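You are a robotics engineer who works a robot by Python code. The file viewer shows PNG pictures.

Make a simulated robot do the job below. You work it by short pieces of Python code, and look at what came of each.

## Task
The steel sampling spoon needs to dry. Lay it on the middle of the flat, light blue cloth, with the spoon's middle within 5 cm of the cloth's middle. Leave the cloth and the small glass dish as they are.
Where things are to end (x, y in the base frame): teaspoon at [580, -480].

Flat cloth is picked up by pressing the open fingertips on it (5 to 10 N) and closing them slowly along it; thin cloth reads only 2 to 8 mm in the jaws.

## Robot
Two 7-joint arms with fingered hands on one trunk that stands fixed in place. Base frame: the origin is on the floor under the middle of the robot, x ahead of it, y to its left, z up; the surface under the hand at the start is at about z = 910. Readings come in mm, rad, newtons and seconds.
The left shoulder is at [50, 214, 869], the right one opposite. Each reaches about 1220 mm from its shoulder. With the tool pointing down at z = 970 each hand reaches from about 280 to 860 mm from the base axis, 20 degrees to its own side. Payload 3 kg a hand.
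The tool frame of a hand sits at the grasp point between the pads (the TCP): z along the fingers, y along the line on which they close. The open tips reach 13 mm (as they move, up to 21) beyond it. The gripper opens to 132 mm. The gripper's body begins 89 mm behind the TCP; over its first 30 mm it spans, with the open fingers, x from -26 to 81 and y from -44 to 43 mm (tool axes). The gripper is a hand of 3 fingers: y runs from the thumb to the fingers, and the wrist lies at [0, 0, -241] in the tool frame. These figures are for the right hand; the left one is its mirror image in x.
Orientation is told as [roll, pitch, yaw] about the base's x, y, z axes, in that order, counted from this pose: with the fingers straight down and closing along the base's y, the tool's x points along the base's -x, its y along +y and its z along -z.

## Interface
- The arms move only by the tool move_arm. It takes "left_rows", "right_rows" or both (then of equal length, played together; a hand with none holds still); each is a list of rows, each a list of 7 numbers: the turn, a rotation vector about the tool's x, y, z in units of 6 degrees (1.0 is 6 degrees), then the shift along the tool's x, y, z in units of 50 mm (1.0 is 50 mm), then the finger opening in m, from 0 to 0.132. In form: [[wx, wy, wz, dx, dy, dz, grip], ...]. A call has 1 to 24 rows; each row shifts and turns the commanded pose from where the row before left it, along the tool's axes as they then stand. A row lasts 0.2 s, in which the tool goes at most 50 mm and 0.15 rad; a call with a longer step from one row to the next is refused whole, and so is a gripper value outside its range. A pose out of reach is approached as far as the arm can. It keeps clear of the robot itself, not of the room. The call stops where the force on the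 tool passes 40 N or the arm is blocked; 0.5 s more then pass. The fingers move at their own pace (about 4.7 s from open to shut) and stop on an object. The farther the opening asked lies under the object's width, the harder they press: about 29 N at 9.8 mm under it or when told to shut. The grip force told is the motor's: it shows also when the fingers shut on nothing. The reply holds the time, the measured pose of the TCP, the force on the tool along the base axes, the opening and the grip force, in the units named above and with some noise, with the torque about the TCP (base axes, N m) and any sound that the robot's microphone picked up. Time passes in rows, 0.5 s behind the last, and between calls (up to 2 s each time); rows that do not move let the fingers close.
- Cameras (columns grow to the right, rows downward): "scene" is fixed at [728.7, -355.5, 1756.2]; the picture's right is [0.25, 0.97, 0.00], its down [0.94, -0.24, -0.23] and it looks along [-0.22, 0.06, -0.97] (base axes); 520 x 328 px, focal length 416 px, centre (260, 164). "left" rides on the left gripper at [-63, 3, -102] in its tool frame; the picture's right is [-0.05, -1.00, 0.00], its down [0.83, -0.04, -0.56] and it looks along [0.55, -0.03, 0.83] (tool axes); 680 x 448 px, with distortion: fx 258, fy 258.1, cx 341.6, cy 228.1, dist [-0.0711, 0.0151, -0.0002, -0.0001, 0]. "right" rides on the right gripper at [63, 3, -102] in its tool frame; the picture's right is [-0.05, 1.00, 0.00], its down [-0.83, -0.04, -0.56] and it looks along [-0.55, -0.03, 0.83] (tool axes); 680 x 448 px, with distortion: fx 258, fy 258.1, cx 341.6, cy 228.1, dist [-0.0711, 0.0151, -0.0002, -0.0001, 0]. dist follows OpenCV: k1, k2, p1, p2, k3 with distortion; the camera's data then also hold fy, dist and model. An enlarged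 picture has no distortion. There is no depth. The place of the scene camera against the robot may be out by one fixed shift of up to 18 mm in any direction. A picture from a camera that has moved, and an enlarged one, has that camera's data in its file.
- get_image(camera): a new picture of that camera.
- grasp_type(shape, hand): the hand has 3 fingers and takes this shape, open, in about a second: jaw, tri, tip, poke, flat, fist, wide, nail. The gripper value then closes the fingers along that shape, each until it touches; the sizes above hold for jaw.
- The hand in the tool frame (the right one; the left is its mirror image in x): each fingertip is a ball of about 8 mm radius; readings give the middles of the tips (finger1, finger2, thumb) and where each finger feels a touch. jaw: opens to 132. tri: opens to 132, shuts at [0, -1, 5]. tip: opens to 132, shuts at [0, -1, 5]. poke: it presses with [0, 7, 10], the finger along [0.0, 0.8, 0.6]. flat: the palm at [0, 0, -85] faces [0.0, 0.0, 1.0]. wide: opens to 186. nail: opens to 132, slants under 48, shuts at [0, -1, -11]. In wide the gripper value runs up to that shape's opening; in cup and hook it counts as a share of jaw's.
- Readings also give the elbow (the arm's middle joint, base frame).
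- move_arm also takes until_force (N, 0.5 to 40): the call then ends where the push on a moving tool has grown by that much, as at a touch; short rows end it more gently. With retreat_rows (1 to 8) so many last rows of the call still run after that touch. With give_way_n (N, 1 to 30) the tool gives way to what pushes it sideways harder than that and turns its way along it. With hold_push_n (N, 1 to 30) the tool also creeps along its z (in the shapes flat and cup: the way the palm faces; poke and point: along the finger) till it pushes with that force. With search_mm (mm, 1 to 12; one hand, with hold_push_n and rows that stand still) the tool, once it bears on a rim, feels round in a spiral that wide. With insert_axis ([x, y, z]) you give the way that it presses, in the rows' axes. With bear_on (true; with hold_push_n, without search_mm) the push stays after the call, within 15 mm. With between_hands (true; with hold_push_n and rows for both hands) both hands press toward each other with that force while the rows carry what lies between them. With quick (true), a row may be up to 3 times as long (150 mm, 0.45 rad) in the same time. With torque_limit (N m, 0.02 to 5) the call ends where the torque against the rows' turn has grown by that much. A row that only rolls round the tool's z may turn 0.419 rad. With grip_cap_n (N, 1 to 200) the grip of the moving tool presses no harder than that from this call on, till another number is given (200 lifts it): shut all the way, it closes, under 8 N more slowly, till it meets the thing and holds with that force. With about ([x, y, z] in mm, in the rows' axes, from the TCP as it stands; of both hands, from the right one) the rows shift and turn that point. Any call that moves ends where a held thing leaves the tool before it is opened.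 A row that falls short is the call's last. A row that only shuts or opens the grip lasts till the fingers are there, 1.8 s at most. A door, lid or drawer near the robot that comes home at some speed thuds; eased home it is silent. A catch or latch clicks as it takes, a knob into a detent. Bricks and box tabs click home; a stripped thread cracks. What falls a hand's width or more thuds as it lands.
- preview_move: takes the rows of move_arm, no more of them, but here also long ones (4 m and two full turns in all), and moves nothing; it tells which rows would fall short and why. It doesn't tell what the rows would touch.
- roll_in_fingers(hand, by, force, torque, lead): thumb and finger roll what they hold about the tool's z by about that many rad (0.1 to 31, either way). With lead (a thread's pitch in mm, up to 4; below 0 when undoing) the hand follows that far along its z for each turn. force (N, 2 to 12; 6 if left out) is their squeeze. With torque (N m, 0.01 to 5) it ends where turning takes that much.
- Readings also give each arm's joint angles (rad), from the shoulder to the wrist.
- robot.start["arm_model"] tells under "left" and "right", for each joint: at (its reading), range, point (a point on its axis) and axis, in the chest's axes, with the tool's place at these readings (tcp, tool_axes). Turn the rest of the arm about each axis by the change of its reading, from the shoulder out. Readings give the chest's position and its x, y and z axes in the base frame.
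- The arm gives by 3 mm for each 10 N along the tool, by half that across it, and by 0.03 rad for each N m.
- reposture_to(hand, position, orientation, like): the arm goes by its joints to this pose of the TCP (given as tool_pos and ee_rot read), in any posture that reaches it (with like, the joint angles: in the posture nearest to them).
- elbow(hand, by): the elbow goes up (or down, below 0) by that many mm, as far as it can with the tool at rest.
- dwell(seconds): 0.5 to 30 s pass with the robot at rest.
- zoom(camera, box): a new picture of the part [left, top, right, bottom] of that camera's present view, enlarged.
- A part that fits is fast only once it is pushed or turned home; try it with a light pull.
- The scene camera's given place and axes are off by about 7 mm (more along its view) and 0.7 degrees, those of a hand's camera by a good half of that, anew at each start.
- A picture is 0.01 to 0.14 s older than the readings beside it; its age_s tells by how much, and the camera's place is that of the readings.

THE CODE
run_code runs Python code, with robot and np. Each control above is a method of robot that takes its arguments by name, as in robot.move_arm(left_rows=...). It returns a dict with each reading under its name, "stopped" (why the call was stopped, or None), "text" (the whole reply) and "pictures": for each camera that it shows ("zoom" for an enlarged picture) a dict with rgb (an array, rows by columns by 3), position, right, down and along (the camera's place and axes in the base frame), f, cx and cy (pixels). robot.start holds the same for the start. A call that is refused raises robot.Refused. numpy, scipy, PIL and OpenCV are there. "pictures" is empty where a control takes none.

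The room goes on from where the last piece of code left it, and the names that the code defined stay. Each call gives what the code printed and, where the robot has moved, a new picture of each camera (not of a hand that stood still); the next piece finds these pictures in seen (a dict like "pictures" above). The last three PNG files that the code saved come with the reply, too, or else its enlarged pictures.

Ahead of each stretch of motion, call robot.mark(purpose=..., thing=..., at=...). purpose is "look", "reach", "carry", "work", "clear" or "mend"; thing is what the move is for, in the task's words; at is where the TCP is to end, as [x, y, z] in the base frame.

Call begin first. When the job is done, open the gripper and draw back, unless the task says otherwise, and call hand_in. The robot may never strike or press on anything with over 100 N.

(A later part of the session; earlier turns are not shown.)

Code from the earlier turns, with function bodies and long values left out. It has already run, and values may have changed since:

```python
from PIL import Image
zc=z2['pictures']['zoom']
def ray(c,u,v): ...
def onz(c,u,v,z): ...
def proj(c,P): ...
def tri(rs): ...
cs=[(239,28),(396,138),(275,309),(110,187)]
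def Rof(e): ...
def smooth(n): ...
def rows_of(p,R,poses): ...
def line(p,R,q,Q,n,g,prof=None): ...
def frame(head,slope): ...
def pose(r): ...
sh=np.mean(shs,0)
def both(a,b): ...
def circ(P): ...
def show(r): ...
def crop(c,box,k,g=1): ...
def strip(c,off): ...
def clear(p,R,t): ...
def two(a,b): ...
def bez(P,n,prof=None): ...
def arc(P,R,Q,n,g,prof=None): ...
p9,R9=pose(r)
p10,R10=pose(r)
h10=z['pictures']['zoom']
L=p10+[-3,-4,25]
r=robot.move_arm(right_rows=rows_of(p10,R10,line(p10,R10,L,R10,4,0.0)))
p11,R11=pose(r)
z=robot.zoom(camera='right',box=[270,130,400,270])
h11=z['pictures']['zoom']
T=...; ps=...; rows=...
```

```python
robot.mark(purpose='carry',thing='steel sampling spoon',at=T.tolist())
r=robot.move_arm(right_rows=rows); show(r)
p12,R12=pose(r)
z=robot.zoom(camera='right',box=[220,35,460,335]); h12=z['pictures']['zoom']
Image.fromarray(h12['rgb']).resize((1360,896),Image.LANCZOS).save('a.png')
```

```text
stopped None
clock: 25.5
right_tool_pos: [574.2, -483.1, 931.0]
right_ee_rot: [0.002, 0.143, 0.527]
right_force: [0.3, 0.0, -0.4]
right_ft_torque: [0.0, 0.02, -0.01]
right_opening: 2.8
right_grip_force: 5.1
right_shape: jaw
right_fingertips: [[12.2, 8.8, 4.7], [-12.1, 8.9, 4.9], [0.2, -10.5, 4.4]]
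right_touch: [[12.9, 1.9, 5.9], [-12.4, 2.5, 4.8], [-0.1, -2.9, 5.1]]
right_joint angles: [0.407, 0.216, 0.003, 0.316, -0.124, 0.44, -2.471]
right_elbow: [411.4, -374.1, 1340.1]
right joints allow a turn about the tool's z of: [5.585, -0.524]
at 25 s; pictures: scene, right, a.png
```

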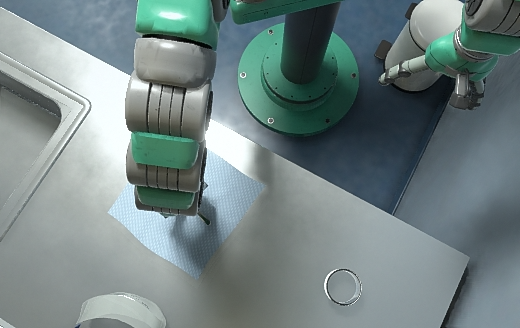

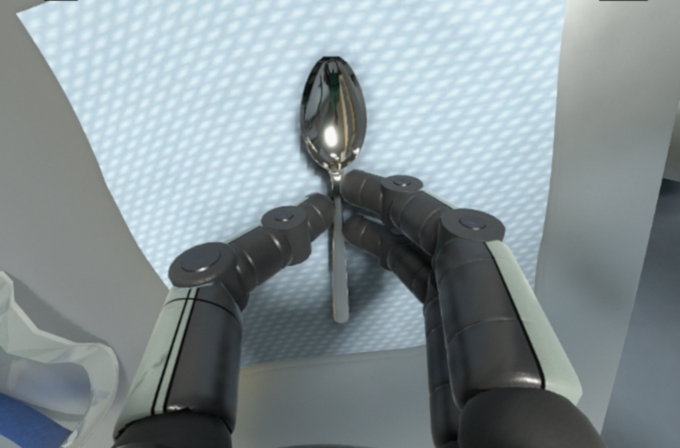

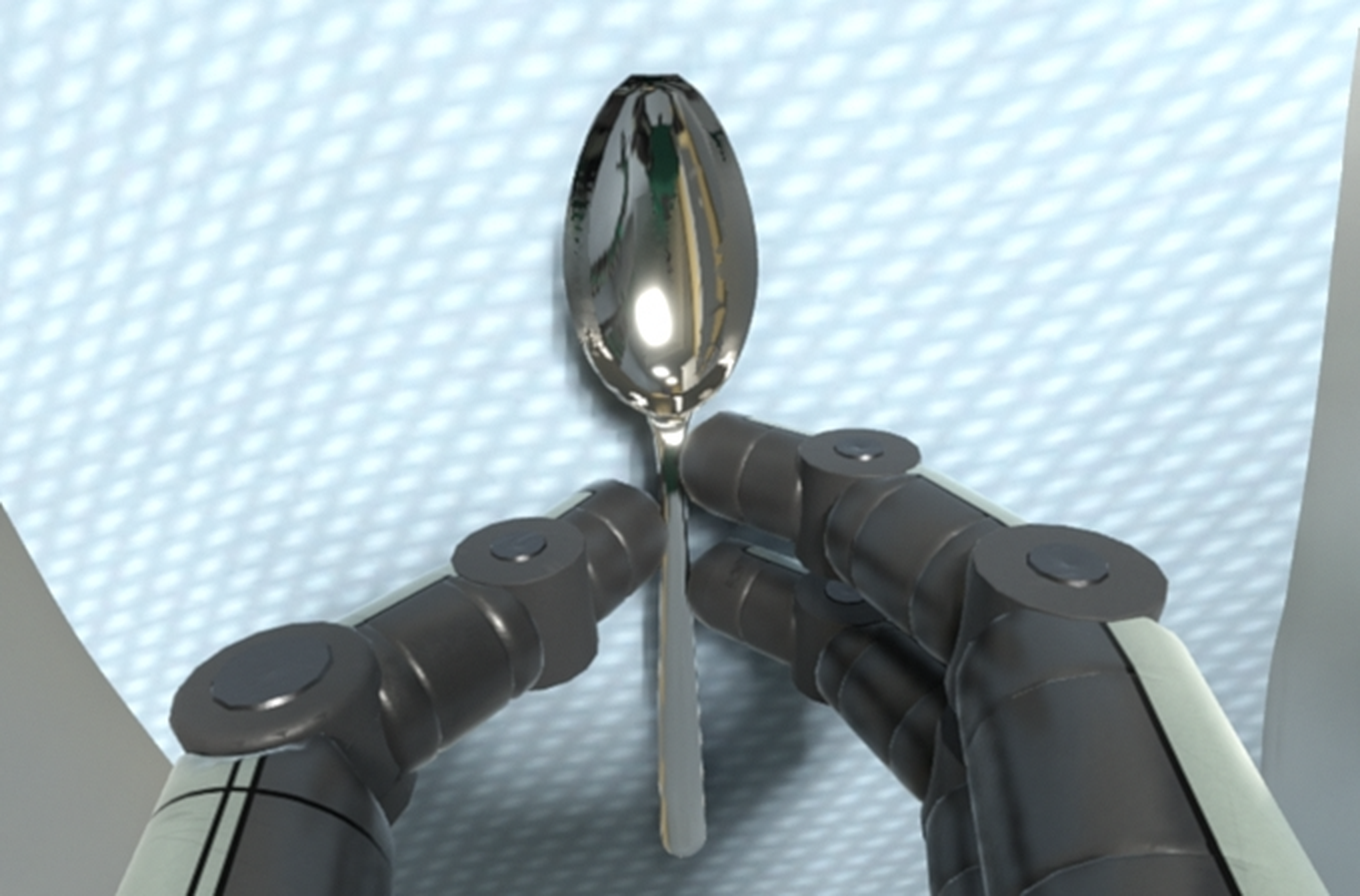

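```python
D=p12+[0,0,-2.2]
robot.mark(purpose='carry',thing='steel sampling spoon',at=D.tolist())
r=robot.move_arm(right_rows=rows_of(p12,R12,[(D,R12,0.0)]))
print(r['right_tool_pos'],r['right_force'],r.get('right_touch'))
U=np.array([460,-470,1120.])
robot.mark(purpose='clear',thing='steel sampling spoon',at=U.tolist())
ps=arc([D,D+[0,0,130],U],R12,frame(np.radians(30),0),12,0.03)
r=robot.move_arm(right_rows=[[0,0,0,0,0,0,0.022]]+rows_of(D,R12,ps)); show(r)
z=robot.zoom(camera='scene',box=[90,110,290,290]); f1=z['pictures']['zoom']
Image.fromarray(f1['rgb']).resize((1300,820),Image.LANCZOS).save('a.png')
z=robot.zoom(camera='scene',box=[290,245,372,308]); f2=z['pictures']['zoom']
Image.fromarray(f2['rgb']).resize((1300,820),Image.LANCZOS).save('b.png')
```

```text
[573.2, -481.7, 927.7] [0.3, 0.1, 0.7] [[12.2, 1.7, 5.9], [-12.1, 2.1, 5.2], [-0.5, -3.8, 5.2]]
stopped None
clock: 29.9
right_tool_pos: [460.6, -468.3, 1120.8]
right_ee_rot: [0.0, 0.006, 0.52]
right_force: [-0.2, 0.5, 0.5]
right_ft_torque: [0.01, 0.01, -0.01]
right_opening: 29.6
right_grip_force: 0.0
right_shape: jaw
right_fingertips: [[12.5, 23.4, 5.4], [-11.7, 23.2, 4.2], [-0.1, -24.1, 3.2]]
right_joint angles: [0.461, 0.073, 0.065, 0.332, -0.131, 0.531, -2.583]
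right_elbow: [242.4, -355.1, 1462.9]
right joints allow a turn about the tool's z of: [6.109, -0.524]
at 30 s; pictures: scene, right, a.png, b.png
```

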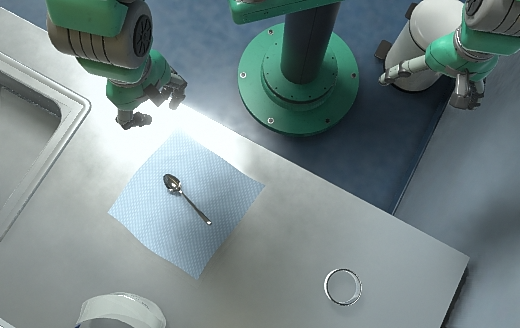

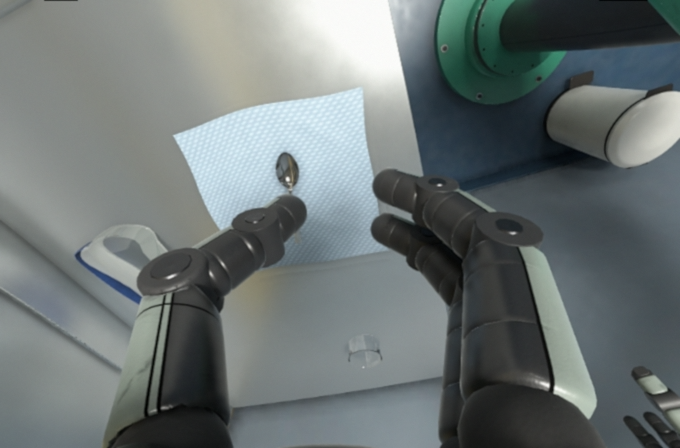

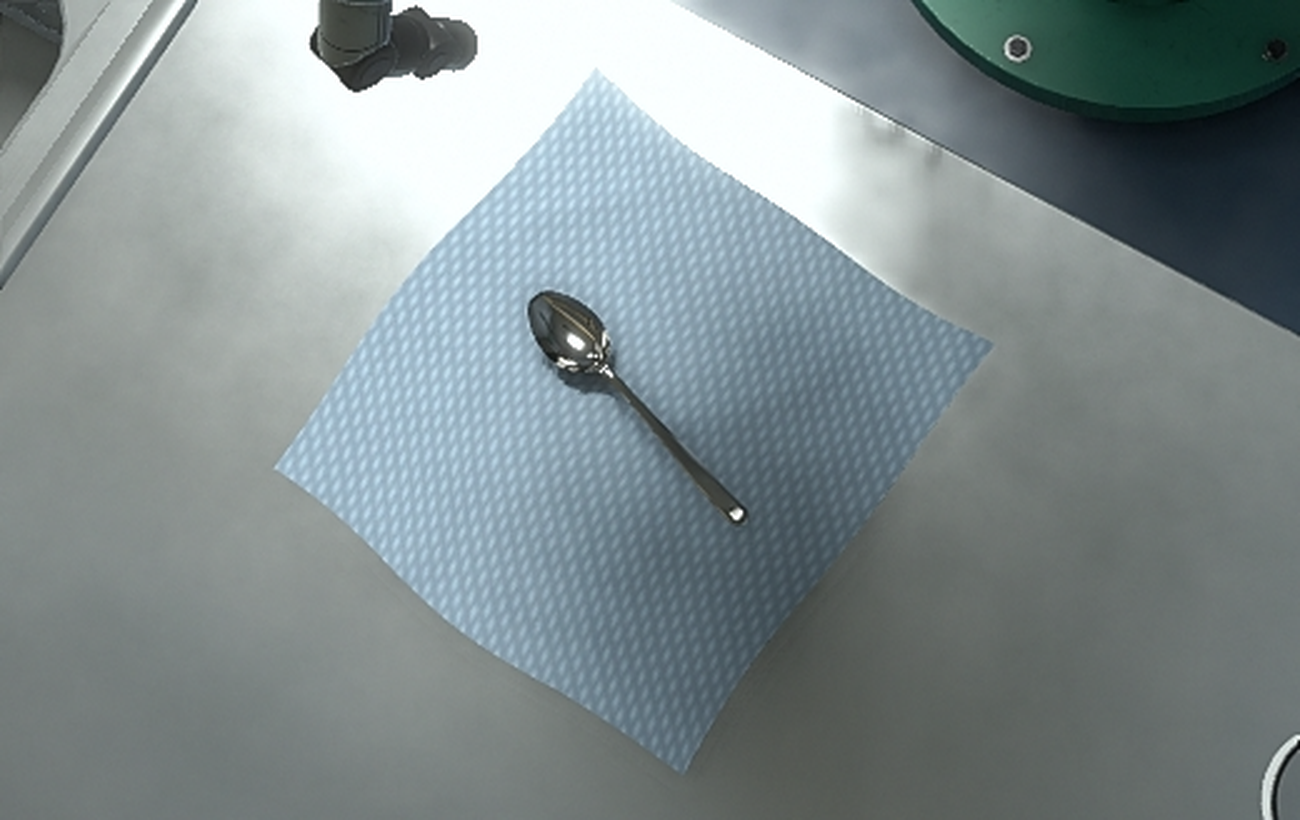

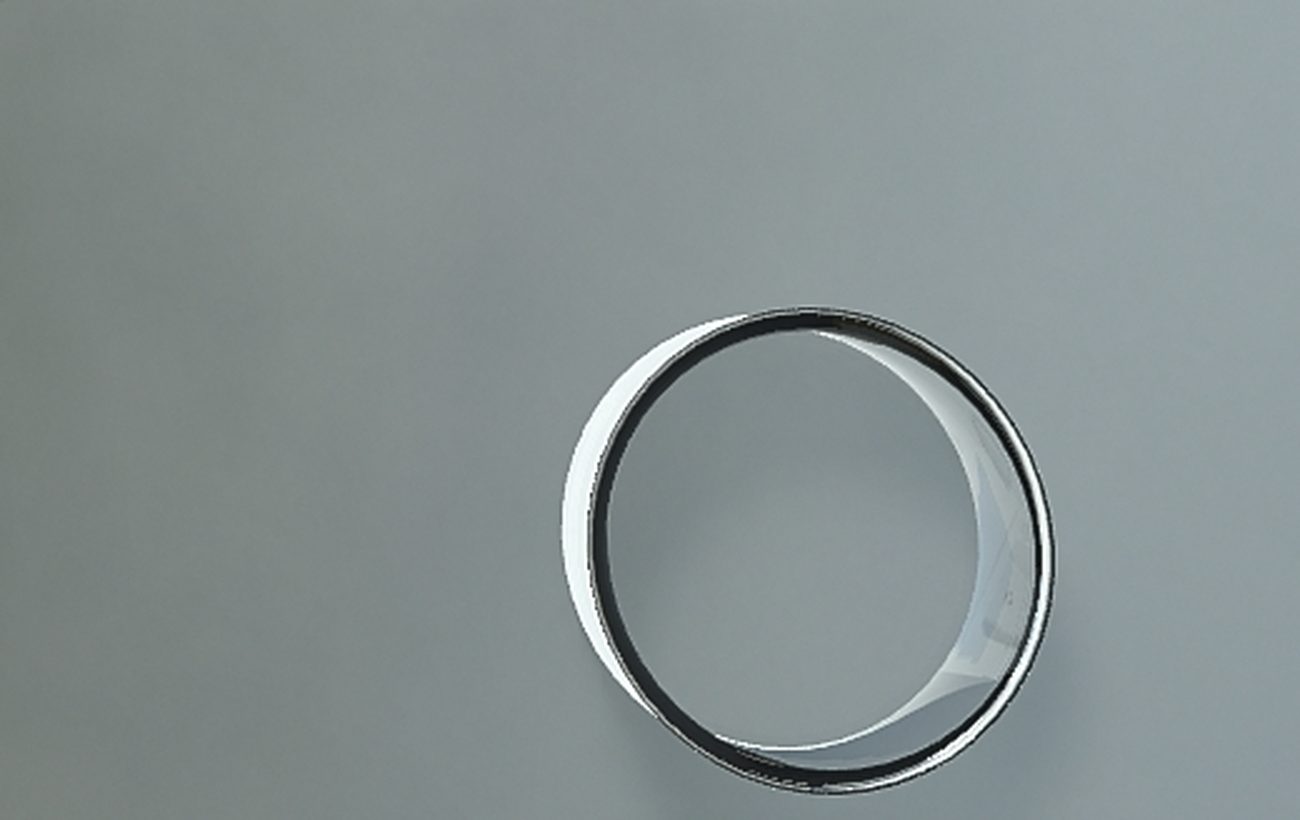

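```python
m=np.mean([onz(f1,u/2.5,v/2.5,918) for u,v in [(537,295),(744,522)]],0)+sh
cc=np.array([onz(f1,u/2.5,v/2.5,911) for u,v in [(597,68),(993,344),(686,773),(274,467)]])+sh
c0=np.array([onz(zc,*a,911) for a in cs])+sh
print(m,cc.mean(0),np.linalg.norm((m-cc.mean(0))[:2]),np.linalg.norm(m[:2]-[580,-480]),np.linalg.norm(cc-c0,axis=1))
```

```text
[ 578.3 -482.3  918. ] [ 576.2 -483.6  911. ] 2.4937781558412646 2.8815347663176767 [1.  1.4 0.7 0.5]
at 30 s; pictures: none, as the robot has not moved
```

Request:
hand_in()

```text
Handed in.
```

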